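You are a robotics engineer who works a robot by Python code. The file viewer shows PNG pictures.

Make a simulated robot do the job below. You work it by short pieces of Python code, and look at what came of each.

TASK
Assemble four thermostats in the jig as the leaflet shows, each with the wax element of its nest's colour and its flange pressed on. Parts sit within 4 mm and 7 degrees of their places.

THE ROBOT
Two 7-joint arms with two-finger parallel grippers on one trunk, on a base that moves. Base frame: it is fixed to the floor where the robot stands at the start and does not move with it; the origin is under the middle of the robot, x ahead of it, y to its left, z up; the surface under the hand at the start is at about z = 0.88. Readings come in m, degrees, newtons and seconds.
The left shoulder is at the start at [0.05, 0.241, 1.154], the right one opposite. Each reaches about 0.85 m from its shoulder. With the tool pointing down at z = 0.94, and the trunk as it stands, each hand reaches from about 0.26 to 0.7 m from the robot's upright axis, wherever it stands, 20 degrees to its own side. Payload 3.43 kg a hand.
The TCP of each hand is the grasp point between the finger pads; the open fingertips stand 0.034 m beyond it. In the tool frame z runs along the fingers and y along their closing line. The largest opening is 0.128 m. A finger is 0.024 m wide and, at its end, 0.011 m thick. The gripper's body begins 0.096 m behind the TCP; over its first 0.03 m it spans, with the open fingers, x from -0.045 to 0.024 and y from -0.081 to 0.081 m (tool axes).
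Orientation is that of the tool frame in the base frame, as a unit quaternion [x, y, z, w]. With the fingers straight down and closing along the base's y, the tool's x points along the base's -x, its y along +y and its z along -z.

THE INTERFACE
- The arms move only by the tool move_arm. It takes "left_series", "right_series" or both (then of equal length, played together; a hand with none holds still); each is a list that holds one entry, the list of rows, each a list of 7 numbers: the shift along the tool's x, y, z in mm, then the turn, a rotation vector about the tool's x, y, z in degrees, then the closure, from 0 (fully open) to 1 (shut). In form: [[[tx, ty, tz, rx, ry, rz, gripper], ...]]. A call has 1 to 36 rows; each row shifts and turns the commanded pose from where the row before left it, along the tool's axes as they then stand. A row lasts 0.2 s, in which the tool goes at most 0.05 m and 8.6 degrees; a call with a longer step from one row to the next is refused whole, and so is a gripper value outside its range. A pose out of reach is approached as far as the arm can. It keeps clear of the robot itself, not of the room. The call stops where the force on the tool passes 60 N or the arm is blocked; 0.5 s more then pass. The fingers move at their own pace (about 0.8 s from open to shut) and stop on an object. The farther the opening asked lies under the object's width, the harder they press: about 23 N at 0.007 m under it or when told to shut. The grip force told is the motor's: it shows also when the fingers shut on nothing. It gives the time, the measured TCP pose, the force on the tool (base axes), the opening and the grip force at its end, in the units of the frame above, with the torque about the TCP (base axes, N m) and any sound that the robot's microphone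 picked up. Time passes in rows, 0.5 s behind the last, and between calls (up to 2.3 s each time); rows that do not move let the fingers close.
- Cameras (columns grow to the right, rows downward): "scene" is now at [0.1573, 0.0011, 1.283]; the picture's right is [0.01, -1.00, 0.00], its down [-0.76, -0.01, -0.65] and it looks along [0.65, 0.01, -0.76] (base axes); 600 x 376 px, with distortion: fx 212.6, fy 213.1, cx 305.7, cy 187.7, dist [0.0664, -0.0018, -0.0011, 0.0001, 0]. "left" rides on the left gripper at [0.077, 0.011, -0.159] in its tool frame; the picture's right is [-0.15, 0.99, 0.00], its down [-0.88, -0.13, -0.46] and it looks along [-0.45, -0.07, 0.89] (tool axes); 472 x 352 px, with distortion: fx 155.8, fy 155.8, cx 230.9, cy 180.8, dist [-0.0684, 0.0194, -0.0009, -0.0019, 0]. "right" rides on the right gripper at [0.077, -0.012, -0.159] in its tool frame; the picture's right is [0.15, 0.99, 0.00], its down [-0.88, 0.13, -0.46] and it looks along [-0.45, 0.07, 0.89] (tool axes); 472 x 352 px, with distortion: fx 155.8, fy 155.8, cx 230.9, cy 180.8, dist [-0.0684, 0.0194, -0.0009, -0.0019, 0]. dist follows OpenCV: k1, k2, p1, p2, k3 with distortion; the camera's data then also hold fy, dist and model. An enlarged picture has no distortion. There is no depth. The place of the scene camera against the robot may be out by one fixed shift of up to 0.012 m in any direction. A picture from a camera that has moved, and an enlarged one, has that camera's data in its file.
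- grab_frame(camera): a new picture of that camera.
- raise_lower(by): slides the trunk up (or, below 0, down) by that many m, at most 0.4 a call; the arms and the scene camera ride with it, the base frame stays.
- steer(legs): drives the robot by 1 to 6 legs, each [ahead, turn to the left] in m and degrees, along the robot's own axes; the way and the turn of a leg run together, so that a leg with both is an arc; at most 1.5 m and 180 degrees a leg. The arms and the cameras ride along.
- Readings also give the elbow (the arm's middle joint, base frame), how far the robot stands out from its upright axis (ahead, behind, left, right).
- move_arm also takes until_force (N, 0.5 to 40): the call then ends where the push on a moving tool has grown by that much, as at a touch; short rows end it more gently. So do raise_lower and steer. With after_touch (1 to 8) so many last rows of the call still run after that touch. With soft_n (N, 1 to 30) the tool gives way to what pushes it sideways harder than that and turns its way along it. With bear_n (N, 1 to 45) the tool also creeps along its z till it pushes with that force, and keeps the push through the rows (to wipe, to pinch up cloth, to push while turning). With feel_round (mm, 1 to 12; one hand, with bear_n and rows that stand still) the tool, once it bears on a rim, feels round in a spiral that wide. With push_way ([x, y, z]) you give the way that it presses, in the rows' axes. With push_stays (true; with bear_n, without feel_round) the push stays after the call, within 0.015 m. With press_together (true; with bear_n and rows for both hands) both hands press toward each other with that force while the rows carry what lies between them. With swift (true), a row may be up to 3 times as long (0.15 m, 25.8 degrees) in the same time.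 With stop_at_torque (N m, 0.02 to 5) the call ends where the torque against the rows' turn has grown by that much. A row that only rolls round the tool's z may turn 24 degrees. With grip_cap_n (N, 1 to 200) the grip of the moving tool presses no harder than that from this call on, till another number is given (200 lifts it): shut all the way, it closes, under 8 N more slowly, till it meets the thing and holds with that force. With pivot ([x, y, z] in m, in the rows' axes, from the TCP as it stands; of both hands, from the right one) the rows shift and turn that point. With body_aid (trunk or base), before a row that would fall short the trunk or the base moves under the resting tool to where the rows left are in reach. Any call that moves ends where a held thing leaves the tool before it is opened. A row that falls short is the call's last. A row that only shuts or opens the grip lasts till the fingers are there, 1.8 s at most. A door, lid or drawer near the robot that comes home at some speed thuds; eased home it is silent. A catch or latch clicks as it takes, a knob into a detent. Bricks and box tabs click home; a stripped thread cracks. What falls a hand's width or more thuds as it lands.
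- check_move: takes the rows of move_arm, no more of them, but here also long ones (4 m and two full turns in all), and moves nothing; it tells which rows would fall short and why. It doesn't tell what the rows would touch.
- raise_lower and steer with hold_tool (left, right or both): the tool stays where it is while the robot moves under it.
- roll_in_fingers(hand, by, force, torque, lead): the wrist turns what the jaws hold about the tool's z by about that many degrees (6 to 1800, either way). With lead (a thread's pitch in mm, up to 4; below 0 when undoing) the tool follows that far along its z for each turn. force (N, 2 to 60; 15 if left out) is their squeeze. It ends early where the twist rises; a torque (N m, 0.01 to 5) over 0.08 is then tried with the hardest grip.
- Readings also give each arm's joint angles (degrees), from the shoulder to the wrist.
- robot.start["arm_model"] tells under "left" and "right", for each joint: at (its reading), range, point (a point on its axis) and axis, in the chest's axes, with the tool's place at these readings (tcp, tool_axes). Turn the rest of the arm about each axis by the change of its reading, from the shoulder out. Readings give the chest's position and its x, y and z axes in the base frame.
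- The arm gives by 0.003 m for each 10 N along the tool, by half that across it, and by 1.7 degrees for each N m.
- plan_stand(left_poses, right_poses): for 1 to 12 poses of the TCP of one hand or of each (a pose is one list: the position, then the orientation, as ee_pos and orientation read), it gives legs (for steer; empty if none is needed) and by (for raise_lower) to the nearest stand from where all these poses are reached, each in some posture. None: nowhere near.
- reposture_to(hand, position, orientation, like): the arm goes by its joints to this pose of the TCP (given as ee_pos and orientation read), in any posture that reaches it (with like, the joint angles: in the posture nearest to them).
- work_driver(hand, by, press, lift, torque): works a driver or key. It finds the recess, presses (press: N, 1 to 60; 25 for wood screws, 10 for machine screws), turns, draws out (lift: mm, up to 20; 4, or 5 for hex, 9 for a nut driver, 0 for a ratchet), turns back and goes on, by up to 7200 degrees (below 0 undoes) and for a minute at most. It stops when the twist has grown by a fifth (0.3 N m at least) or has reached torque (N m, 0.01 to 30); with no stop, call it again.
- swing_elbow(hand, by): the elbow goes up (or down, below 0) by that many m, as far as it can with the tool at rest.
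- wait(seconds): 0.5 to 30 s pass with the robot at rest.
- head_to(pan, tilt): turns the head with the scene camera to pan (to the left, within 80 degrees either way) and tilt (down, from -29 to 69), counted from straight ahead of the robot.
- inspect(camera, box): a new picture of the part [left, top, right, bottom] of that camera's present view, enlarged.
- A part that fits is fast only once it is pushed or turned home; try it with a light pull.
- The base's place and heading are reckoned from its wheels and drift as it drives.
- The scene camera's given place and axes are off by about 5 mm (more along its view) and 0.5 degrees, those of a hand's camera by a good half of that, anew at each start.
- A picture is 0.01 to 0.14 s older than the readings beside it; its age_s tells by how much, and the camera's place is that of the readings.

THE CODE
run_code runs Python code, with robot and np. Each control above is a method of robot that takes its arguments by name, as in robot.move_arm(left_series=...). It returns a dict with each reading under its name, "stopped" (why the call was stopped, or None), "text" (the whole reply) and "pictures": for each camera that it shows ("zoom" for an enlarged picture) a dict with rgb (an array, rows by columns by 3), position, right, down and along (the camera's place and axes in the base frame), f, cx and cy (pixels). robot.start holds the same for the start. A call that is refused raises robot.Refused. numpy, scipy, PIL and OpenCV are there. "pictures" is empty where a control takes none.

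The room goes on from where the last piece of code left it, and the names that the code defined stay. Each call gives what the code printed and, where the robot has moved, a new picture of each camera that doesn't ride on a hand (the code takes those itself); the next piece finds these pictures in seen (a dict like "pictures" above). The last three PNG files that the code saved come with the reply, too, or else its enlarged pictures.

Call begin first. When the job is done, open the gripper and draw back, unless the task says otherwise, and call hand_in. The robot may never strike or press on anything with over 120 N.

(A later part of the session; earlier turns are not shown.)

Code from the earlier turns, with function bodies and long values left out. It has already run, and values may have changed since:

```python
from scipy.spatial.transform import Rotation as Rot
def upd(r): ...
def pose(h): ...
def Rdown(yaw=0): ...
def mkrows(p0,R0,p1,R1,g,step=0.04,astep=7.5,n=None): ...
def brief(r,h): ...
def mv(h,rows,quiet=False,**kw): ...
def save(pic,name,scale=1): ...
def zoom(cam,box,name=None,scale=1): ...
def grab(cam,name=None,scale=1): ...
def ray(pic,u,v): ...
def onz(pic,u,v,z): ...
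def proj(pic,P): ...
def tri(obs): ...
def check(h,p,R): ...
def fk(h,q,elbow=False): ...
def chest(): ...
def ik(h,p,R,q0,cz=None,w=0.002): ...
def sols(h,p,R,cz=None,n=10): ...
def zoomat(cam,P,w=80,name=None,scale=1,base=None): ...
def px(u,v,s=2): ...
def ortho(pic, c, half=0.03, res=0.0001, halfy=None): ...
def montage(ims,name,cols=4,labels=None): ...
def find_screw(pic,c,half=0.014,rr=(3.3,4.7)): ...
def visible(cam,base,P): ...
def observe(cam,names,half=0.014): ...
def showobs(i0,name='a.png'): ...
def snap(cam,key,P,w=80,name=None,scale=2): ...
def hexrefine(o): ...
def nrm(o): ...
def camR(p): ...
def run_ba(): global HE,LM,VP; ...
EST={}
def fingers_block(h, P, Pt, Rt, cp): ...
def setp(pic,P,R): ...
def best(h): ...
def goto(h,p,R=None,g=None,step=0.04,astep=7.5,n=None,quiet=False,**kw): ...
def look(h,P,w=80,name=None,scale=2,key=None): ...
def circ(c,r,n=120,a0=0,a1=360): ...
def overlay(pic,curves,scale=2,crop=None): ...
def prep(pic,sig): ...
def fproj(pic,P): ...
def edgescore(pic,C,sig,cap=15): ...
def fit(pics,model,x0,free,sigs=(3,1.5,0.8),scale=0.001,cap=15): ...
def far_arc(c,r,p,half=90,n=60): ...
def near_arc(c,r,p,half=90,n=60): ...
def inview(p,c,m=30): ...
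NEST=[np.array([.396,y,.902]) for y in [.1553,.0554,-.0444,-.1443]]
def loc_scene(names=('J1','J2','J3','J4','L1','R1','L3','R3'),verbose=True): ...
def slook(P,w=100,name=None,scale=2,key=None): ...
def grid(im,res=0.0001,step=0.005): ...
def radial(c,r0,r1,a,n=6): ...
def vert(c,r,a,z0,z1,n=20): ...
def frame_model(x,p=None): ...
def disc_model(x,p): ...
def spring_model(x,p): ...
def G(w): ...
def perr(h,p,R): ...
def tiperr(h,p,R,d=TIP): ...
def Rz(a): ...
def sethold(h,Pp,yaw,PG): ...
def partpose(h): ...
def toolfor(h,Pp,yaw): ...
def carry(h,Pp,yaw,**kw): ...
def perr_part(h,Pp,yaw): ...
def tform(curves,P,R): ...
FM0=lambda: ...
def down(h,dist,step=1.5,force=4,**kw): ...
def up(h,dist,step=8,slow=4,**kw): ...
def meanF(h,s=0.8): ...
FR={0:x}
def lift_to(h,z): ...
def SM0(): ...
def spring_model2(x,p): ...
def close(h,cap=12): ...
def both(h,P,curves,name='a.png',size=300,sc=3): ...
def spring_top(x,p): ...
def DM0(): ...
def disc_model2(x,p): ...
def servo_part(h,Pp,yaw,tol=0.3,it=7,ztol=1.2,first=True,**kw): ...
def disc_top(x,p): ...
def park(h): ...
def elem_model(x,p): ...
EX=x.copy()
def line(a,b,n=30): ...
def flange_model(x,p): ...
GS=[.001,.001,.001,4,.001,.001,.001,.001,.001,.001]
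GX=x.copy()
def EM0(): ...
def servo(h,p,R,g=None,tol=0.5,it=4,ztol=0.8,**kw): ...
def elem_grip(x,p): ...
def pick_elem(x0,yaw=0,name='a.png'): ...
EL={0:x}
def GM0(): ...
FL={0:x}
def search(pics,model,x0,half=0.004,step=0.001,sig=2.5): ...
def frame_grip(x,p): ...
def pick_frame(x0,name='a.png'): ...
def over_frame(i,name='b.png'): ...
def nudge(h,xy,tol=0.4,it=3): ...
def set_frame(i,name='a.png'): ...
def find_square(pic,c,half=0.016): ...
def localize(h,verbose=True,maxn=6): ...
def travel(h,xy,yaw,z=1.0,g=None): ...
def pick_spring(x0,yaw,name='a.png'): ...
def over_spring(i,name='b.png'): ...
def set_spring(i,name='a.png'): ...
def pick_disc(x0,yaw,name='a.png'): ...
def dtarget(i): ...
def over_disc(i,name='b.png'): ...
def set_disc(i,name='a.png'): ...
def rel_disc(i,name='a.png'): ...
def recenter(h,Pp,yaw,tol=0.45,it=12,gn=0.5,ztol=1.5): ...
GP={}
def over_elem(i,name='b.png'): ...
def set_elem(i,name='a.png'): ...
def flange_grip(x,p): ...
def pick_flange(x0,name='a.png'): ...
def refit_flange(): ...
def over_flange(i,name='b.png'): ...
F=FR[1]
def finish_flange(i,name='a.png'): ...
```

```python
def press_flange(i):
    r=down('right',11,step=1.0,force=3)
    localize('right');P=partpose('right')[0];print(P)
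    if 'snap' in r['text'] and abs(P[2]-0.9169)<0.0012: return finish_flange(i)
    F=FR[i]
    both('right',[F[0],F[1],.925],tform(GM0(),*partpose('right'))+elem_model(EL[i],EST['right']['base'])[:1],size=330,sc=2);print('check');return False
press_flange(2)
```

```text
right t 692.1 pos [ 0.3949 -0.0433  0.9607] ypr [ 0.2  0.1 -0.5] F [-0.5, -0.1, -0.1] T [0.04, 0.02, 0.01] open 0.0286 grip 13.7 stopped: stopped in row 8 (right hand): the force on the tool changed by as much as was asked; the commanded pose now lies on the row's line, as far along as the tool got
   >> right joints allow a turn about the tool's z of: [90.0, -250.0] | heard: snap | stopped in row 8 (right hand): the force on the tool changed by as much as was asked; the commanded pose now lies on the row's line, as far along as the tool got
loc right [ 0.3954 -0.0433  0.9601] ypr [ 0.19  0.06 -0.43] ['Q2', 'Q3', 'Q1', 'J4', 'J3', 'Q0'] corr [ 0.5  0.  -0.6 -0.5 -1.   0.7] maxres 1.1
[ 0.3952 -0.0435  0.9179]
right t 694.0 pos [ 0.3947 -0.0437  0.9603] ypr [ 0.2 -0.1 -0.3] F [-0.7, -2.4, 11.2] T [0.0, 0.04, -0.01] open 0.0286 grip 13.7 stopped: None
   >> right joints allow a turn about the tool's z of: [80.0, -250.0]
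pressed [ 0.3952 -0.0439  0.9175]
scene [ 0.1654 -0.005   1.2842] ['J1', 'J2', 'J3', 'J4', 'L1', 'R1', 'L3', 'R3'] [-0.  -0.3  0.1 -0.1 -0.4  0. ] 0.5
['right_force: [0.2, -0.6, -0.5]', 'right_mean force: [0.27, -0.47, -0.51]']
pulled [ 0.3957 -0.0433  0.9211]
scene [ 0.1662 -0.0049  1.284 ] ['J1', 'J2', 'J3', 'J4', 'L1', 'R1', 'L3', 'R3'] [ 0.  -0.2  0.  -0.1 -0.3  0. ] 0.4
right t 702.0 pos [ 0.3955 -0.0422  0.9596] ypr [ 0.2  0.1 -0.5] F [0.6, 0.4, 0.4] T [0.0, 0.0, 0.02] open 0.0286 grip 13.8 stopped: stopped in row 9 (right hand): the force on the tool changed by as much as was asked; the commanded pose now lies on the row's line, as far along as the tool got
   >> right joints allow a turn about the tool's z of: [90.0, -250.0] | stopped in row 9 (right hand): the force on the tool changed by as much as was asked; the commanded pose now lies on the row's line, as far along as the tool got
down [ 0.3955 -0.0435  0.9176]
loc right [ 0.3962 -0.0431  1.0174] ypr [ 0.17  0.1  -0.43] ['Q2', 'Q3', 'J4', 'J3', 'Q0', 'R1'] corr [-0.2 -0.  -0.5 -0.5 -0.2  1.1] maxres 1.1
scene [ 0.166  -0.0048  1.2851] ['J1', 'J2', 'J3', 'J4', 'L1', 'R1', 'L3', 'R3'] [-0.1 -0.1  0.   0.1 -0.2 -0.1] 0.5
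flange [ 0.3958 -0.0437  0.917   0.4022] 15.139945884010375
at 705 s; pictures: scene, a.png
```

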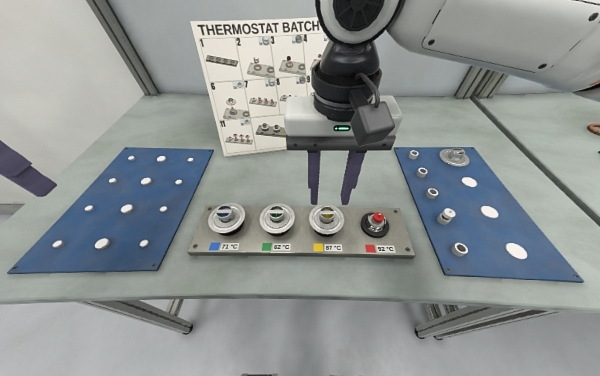

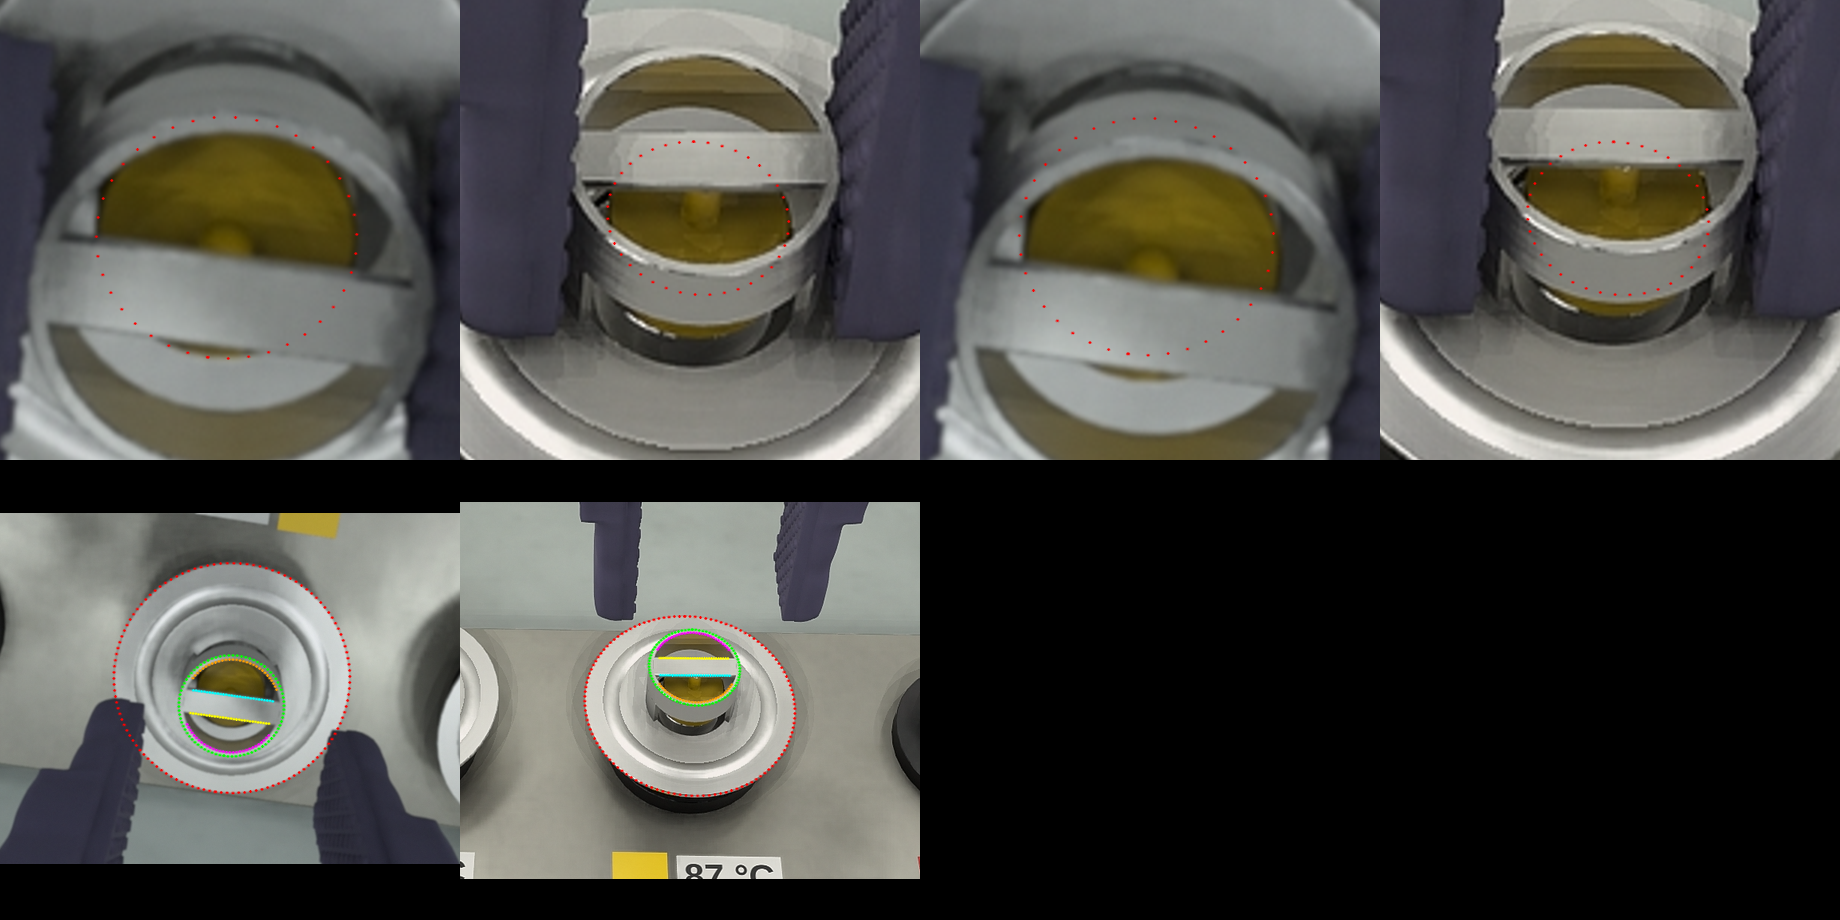

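```python
if pick_flange(GP['g4']): print(over_flange(3))
```

```text
servo errs [[-1.4, -0.0, 2.2], [-1.2, -0.6, -0.8]] rot [0.09 0.34 0.19]
  servo errs [[-1.7, 0.5, 0.7], [-0.6, 0.7, 0.4], [0.5, 0.1, -0.9], [0.8, -0.0, -0.8], [0.8, -0.0, -0.9]] rot [ 0.08 -0.24  0.12]
open [ 0.6171 -0.3999  0.8845  0.0409] 6.683936184928037
right t 714.7 pos [ 0.6164 -0.3969  0.9281] ypr [0.9 0.1 0. ] F [0.0, 0.4, 0.1] T [0.0, 0.02, -0.01] open 0.0288 grip 14.0 stopped: None
   >> right joints allow a turn about the tool's z of: [170.0, -170.0]
loc right [ 0.6168 -0.3983  0.9276] ypr [ 0.83  0.22 -0.08] ['R4', 'R3'] corr [ 0.4 -1.4 -0.5  1.4  1.8  1.5] maxres 0.6
[ 0.6171 -0.3983  0.8845  0.0409] 6.256385716488068 [ 0.617  -0.3991  0.8845  0.9224]
[-0.0005  0.0001  0.0431]
right t 719.2 pos [ 0.6166 -0.3983  1.0136] ypr [0.9 0.1 0. ] F [-0.2, -0.5, 0.1] T [0.01, 0.0, -0.02] open 0.0288 grip 14.4 stopped: None
   >> right joints allow a turn about the tool's z of: [170.0, -170.0]
loc right [ 0.6168 -0.3981  1.0138] ypr [ 0.83  0.25 -0.12] ['R4', 'R3', 'J4'] corr [0.2 0.2 0.2 2.1 2.3 1.6] maxres 1.4
right t 721.5 pos [ 0.3956 -0.1424  1.0106] ypr [ 0.3 -0.1  0.1] F [0.1, 1.2, -1.0] T [-0.02, -0.01, 0.03] open 0.0288 grip 13.3 stopped: None
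   >> right joints allow a turn about the tool's z of: [100.0, -240.0]
  part errs [[-0.7, 1.1, -1.4], [-0.7, 0.1, -0.3]] rot [-0.21 -0.15  0.17]
scene [ 0.166  -0.0048  1.2791] ['J1', 'J2', 'J3', 'L1', 'R1', 'L3'] [-0.2 -0.2 -0.1  0.3 -0.1  0. ] 0.2
  refit [ 0.39 -0.17 -0.19] -0.2 9.8838801100097
  part errs [[1.2, 0.5, 0.4], [-0.6, -0.2, 1.0], [-0.4, 0.0, 0.0]] rot [ 0.25 -0.08 -0.1 ]
  part errs [[1.1, 0.4, 0.4], [-0.0, 0.3, 0.1]] rot [ 0.24 -0.13 -0.09]
  recenter [[-0.0, 0.3, 0.1]]
loc right [ 0.3955 -0.1441  0.9652] ypr [ 0.69  0.35 -0.32] ['Q3', 'J3', 'Q2', 'R1', 'Q1', 'Q0'] corr [-0.3 -1.   0.4 -0.4  0.1  0. ] maxres 1.0
scene [ 0.166  -0.0047  1.2791] ['J1', 'J2', 'J3', 'L1', 'R1', 'L3'] [-0.2 -0.1 -0.   0.3 -0.  -0. ] 0.2
True
at 727 s; pictures: scene, a.png, b.png
```

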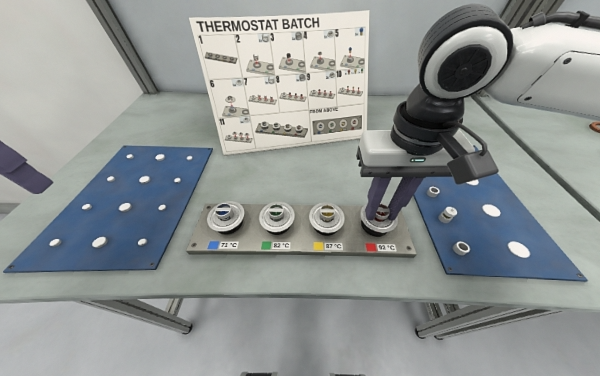

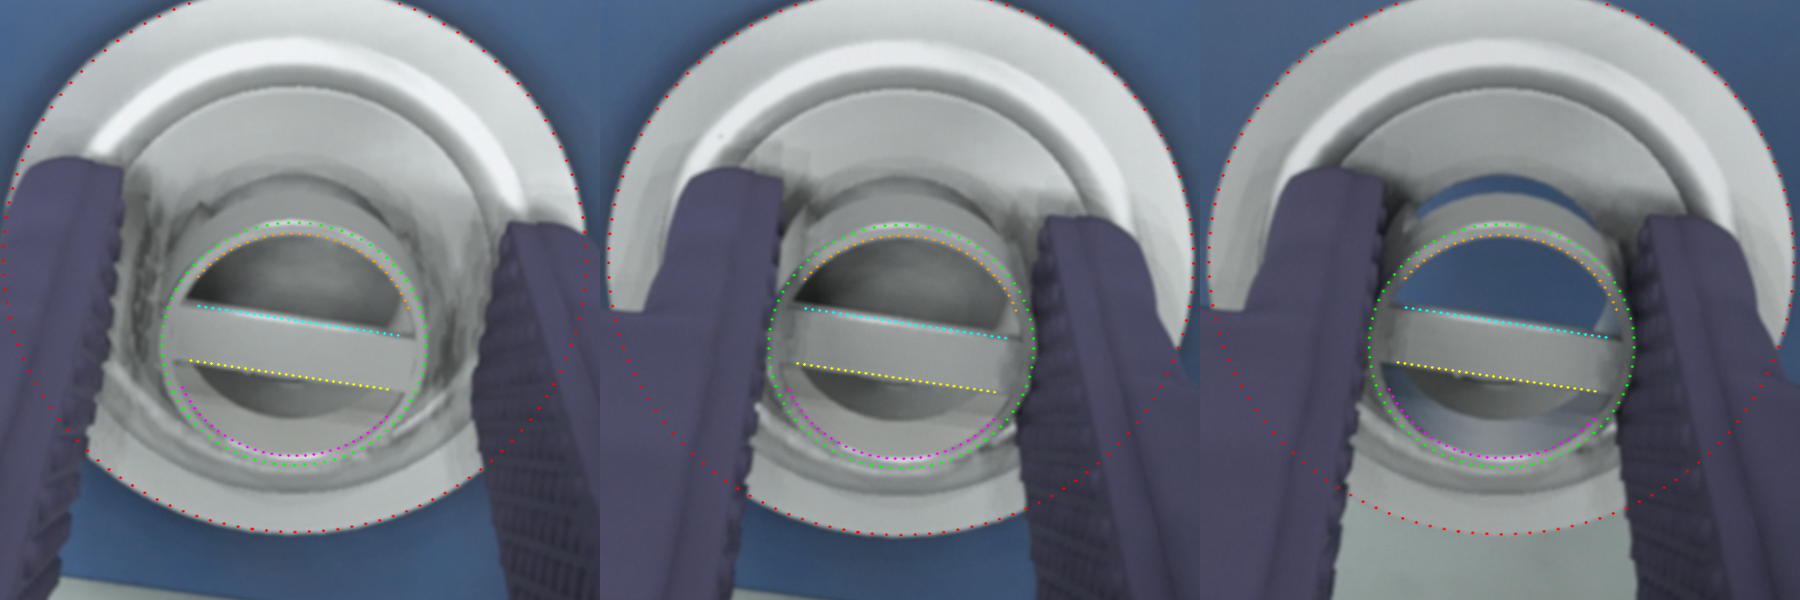

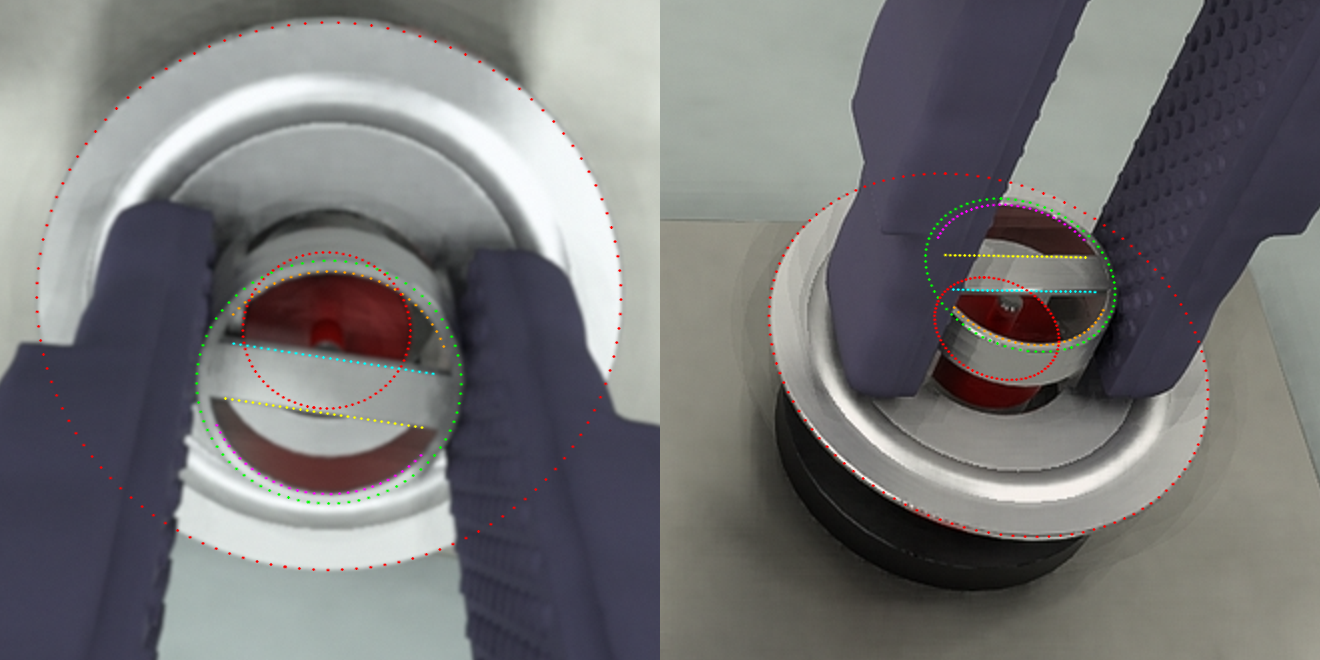

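```python
print(press_flange(3))
```

```text
right t 729.4 pos [ 0.3954 -0.1434  0.9605] ypr [ 0.7  0.3 -0.3] F [0.3, -0.7, 1.5] T [0.03, -0.01, 0.0] open 0.0288 grip 13.4 stopped: stopped in row 9 (right hand): the force on the tool changed by as much as was asked; the commanded pose now lies on the row's line, as far along as the tool got
   >> right joints allow a turn about the tool's z of: [100.0, -240.0] | heard: snap | stopped in row 9 (right hand): the force on the tool changed by as much as was asked; the commanded pose now lies on the row's line, as far along as the tool got
loc right [ 0.3952 -0.1435  0.9599] ypr [ 0.68  0.33 -0.3 ] ['Q3', 'J3', 'Q2', 'R1', 'Q1', 'Q0'] corr [-0.2 -0.1 -0.6 -0.7 -0.2  0.2] maxres 1.2
[ 0.3958 -0.1438  0.9166]
right t 731.5 pos [ 0.3952 -0.1437  0.9579] ypr [ 0.7  0.1 -0.3] F [-0.5, -2.2, 10.2] T [0.0, 0.01, 0.0] open 0.0289 grip 13.5 stopped: None
   >> right joints allow a turn about the tool's z of: [100.0, -240.0]
pressed [ 0.3961 -0.1438  0.915 ]
scene [ 0.1653 -0.0046  1.2793] ['J1', 'J2', 'J3', 'L1', 'R1', 'L3'] [-0.1 -0.1 -0.1  0.1 -0.   0. ] 0.2
['right_force: [0.2, -0.4, -1.0]', 'right_mean force: [-0.19, -0.31, -0.98]']
pulled [ 0.3961 -0.1445  0.919 ]
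scene [ 0.1661 -0.0047  1.2791] ['J1', 'J2', 'J3', 'L1', 'R1', 'L3'] [-0.2 -0.1 -0.1  0.3 -0.  -0. ] 0.2
right t 738.9 pos [ 0.3948 -0.1431  0.9578] ypr [ 0.7  0.1 -0.2] F [-0.2, 0.9, 0.7] T [0.02, 0.04, 0.03] open 0.0288 grip 13.5 stopped: stopped in row 8 (right hand): the force on the tool changed by as much as was asked; the commanded pose now lies on the row's line, as far along as the tool got
   >> right joints allow a turn about the tool's z of: [100.0, -240.0] | stopped in row 8 (right hand): the force on the tool changed by as much as was asked; the commanded pose now lies on the row's line, as far along as the tool got
down [ 0.396  -0.1441  0.9148]
loc right [ 0.3957 -0.1442  1.0161] ypr [ 0.67  0.18 -0.27] ['Q3', 'J3', 'Q2', 'R1', 'Q1', 'Q0'] corr [ 0.2  0.3 -0.3  0.7 -0.8  0.4] maxres 0.9
scene [ 0.166  -0.0048  1.2791] ['J1', 'J2', 'J3', 'J4', 'L1', 'R1', 'L3'] [-0.2 -0.2 -0.1  0.2 -0.2 -0. ] 0.4
flange [ 0.3956 -0.1441  0.9169  0.8566] 15.010707887186122
True
at 742 s; pictures: scene, a.png
```

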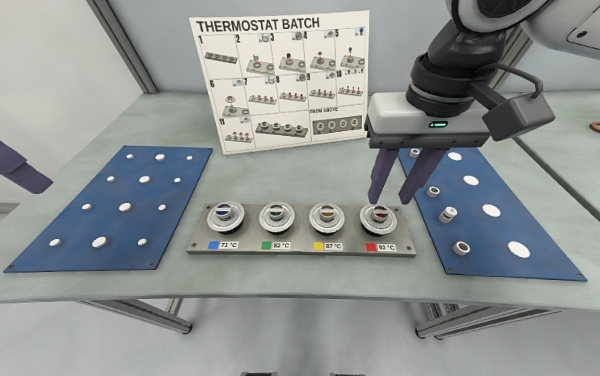

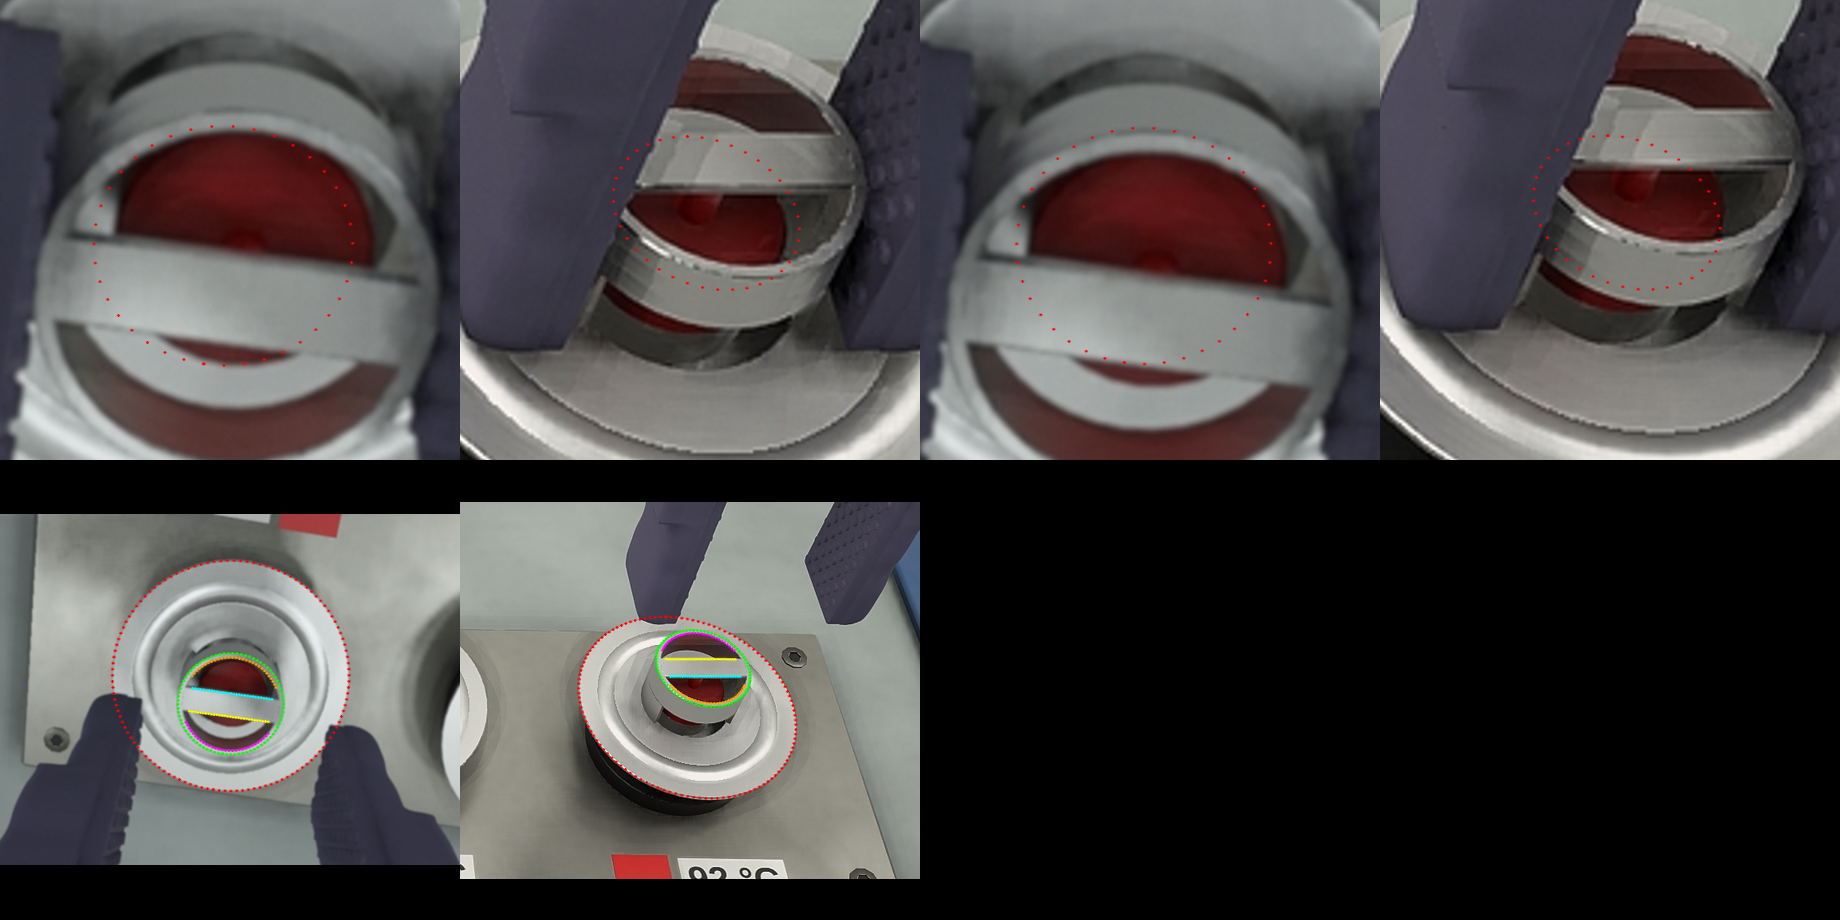

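```python
lift_to('right',1.05)
goto('right',[0.36,-0.43,1.10],Rdown(0),g=0.0,quiet=True)
ims=[];FIN={i:[] for i in range(4)}
for y in [0.105,-0.095]:
    goto('left',[0.43,y,1.02],Rdown(0),g=0.0,quiet=True);localize('left')
    for i in range(4):
        if abs(NEST[i][1]-y)<0.08: FIN[i].append(look('left',[0.396,NEST[i][1],0.925],80))
goto('left',[0.38,0.25,1.04],Rdown(0),quiet=True)
r=goto('left',[0.34,0.36,1.0],Rot.from_euler('x',-35,degrees=True)*Rdown(0));localize('left')
for i in range(4): FIN[i].append(slook([0.396,NEST[i][1],0.925],100))
for i in range(4):
    x,s=fit(FIN[i],flange_model,FL[i],[0,1,2,3],sigs=(1.5,.8),scale=GS)
    print(i,'flange offset mm',((x[:2]-NEST[i][:2])*1000).round(1),'z',x[2].round(4),'yaw',x[3].round(1))
    ims.append(overlay(FIN[i][0],[],2,(np.array([0.396,NEST[i][1],0.927]),240)))
montage(ims,'a.png',4)
ims=[]
for i in range(4):
    z=look('left',[0.396,NEST[i][1],0.912],60)
    legs=[vert(FR[i][:3],0.0169,a+FR[i][3],0.902,0.912,8) for a in (90-34,90+34,270-34)]
    ims.append(overlay(z,legs,2))
montage(ims,'b.png',2)
```

```text
loc left [0.4296 0.1051 1.0208] ypr [ 0.    0.05 -0.01] ['Q1', 'J2', 'Q0', 'J1', 'Q2', 'L1'] corr [ 0.5  0.4  0.2  0.1  0.8 -0.1] maxres 1.3
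loc left [ 0.4294 -0.0965  1.0197] ypr [-0.11  0.05 -0.1 ] ['Q3', 'J4', 'Q2', 'J3', 'Q1', 'R1'] corr [-0.6  0.8  0.4 -0.3  0.8 -0.1] maxres 0.5
left t 752.5 pos [0.3383 0.3615 1.0001] ypr [  0.2  -0.2 -34.8] F [-0.5, -0.3, 0.7] T [0.03, 0.03, 0.0] open 0.1278 grip 0.2 stopped: None
   >> left joints allow a turn about the tool's z of: [190.0, -150.0]
loc left [0.3375 0.3631 0.9999] ypr [  0.25  -0.18 -34.85] ['L1', 'L2', 'J1', 'J2', 'Q0', 'Q1'] corr [-0.8  1.6 -0.2  0.8 -0.6 -1.1] maxres 1.2
scene [ 0.1658 -0.0045  1.2792] ['J1', 'J2', 'J3', 'J4', 'L1', 'R1', 'L3', 'R3'] [-0.3  0.2  0.   0.3 -0.1 -0.4] 0.3
0 flange offset mm [-0.2 -0.2] z 0.9168 yaw 0.1
1 flange offset mm [ 0.  -0.5] z 0.9169 yaw -0.4
2 flange offset mm [-0.1  0.6] z 0.9169 yaw 0.4
3 flange offset mm [-0.4  0.1] z 0.9169 yaw 1.0
at 752 s; pictures: scene, a.png, b.png
```

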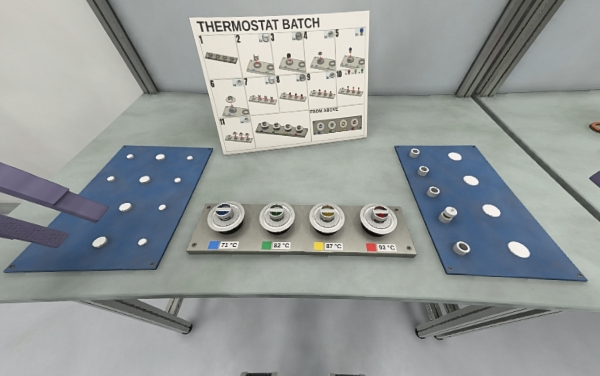

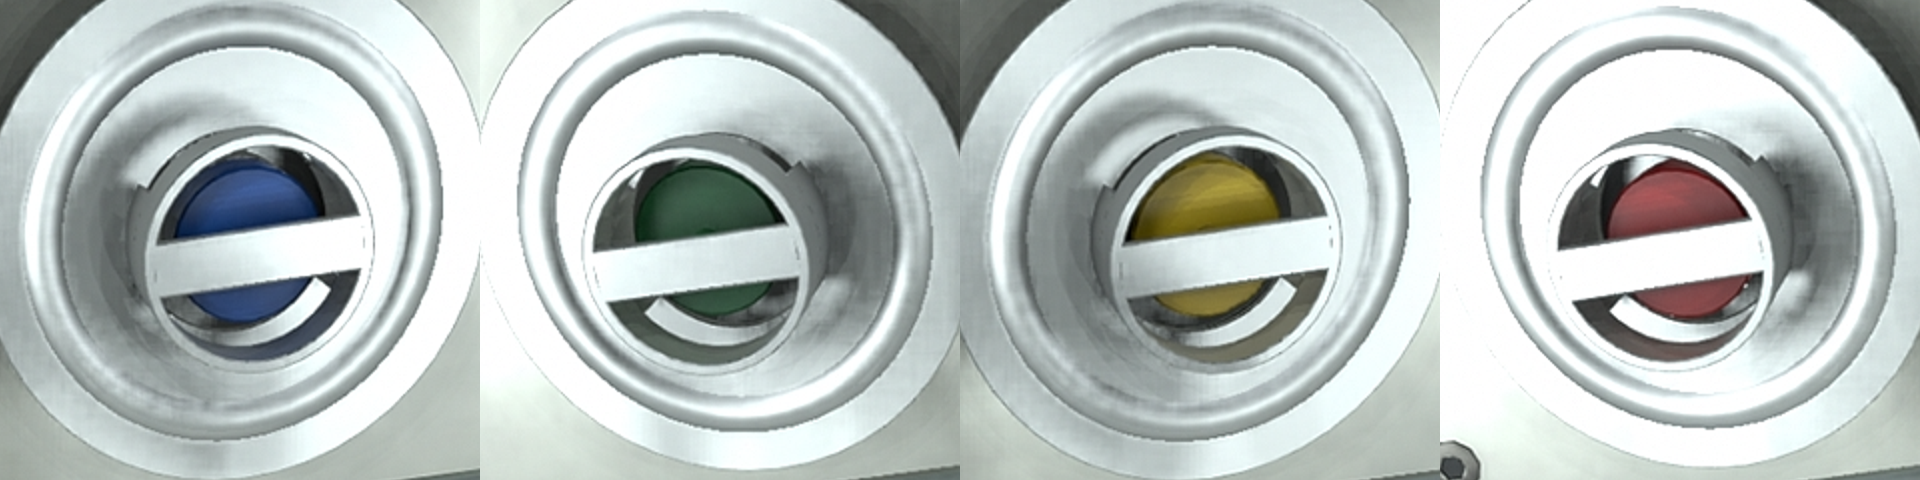

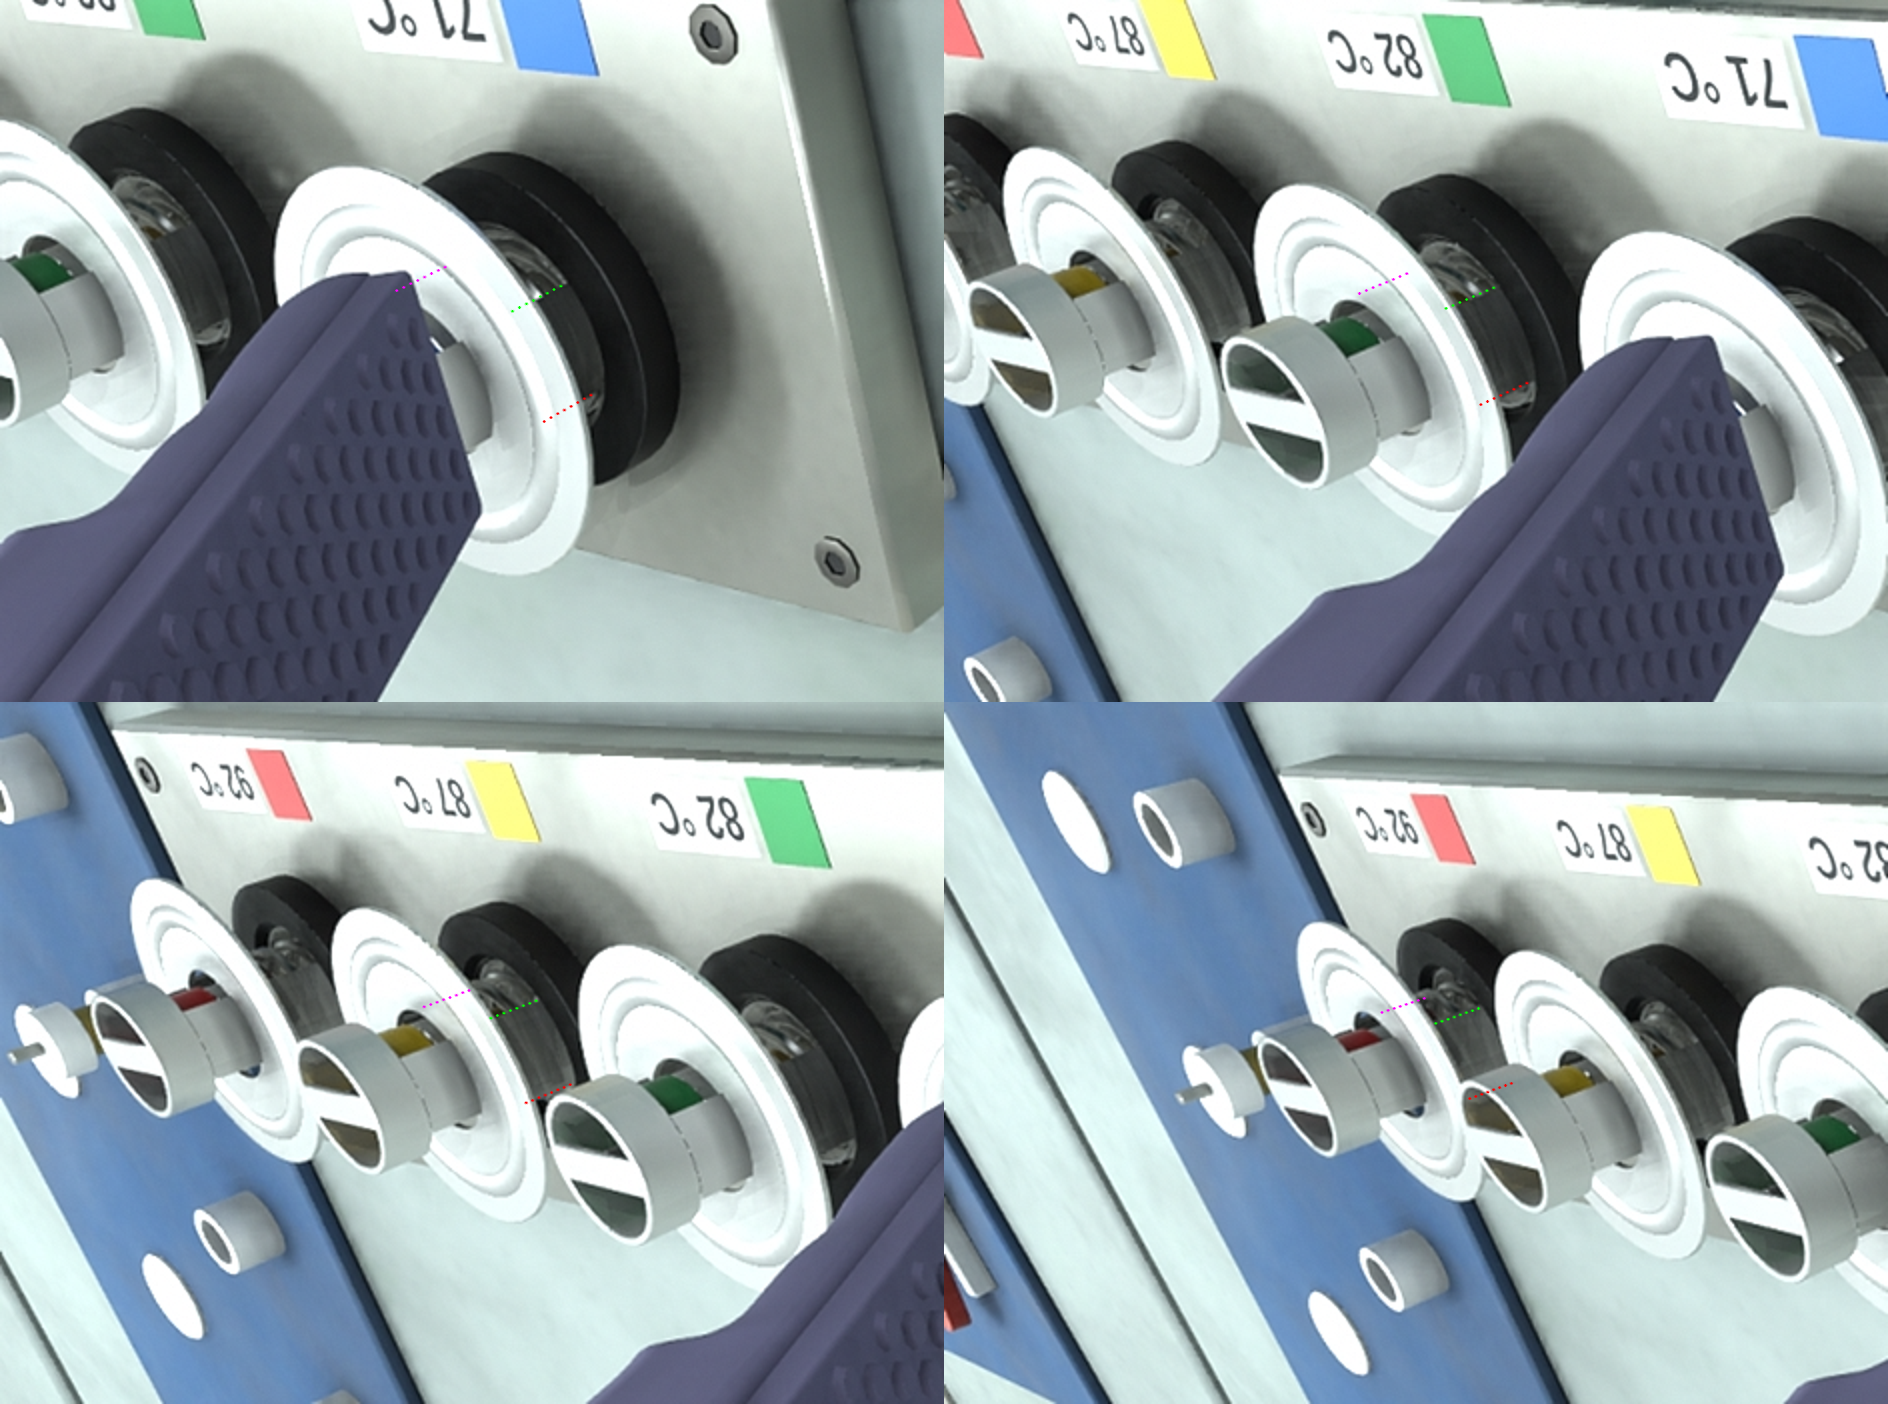

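```python
goto('left',[0.36,0.43,1.10],Rdown(0),g=0.0)
r=upd(robot.wait(seconds=2));brief(r,'left');brief(r,'right')
zoom('scene',[180,175,430,275],'a.png',2);
```

```text
left t 754.0 pos [0.3601 0.4302 1.1013] ypr [0.  0.2 0.1] F [-0.2, 1.1, -0.1] T [0.01, -0.02, -0.06] open 0.1278 grip 0.1 stopped: None
   >> left joints allow a turn about the tool's z of: [200.0, -140.0]
left t 756.0 pos [0.3601 0.4298 1.1009] ypr [-0.1  0.2 -0. ] F [0.4, -0.3, 0.3] T [0.0, -0.01, 0.0] open 0.1278 grip 0.1 stopped: None
right t 756.0 pos [ 0.357  -0.4313  1.1001] ypr [-0.2 -0.1  0.1] F [0.5, 1.1, -0.3] T [0.0, 0.0, 0.0] open 0.1275 grip 0.2 stopped: None
at 756 s; pictures: scene, a.png
```

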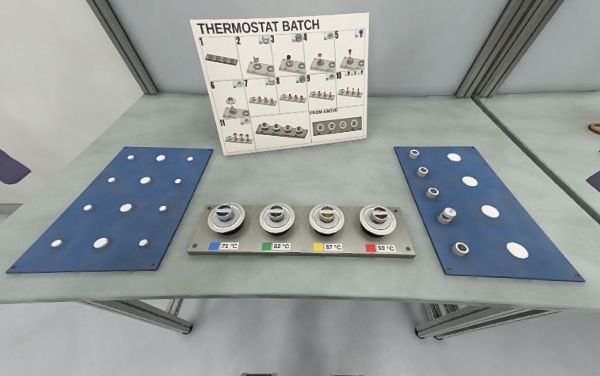

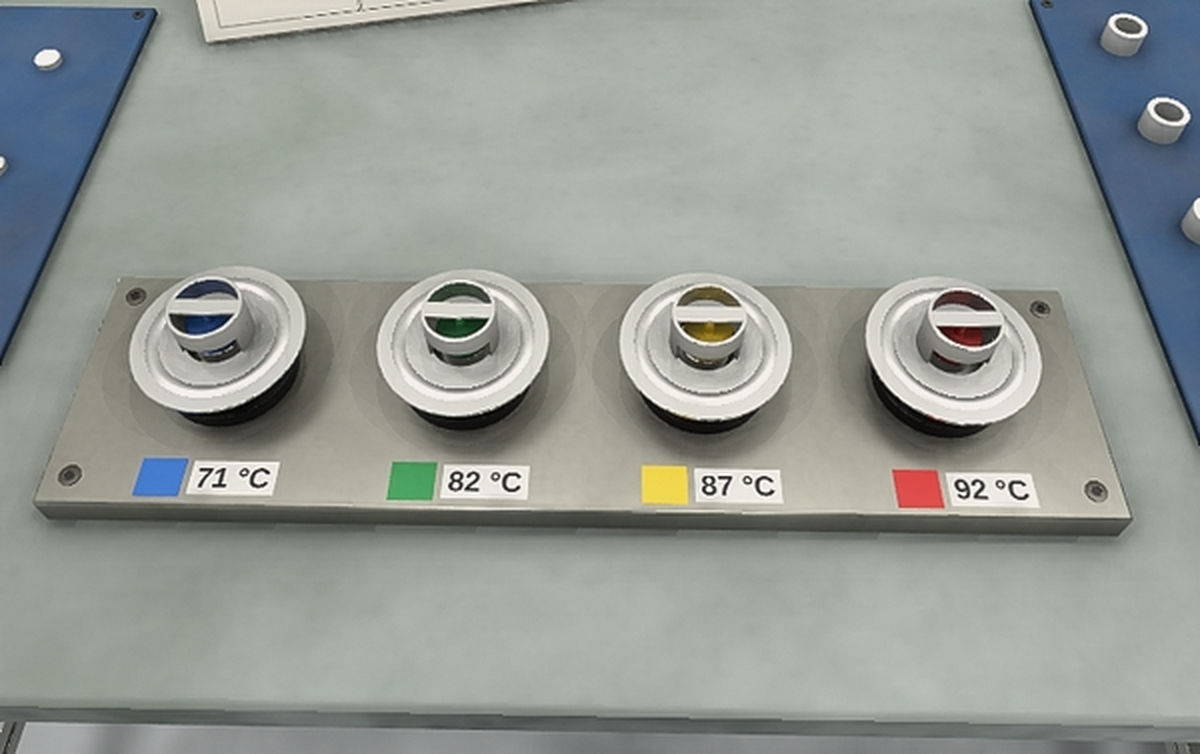

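Request:
hand_in()

```text
Handed in.
```

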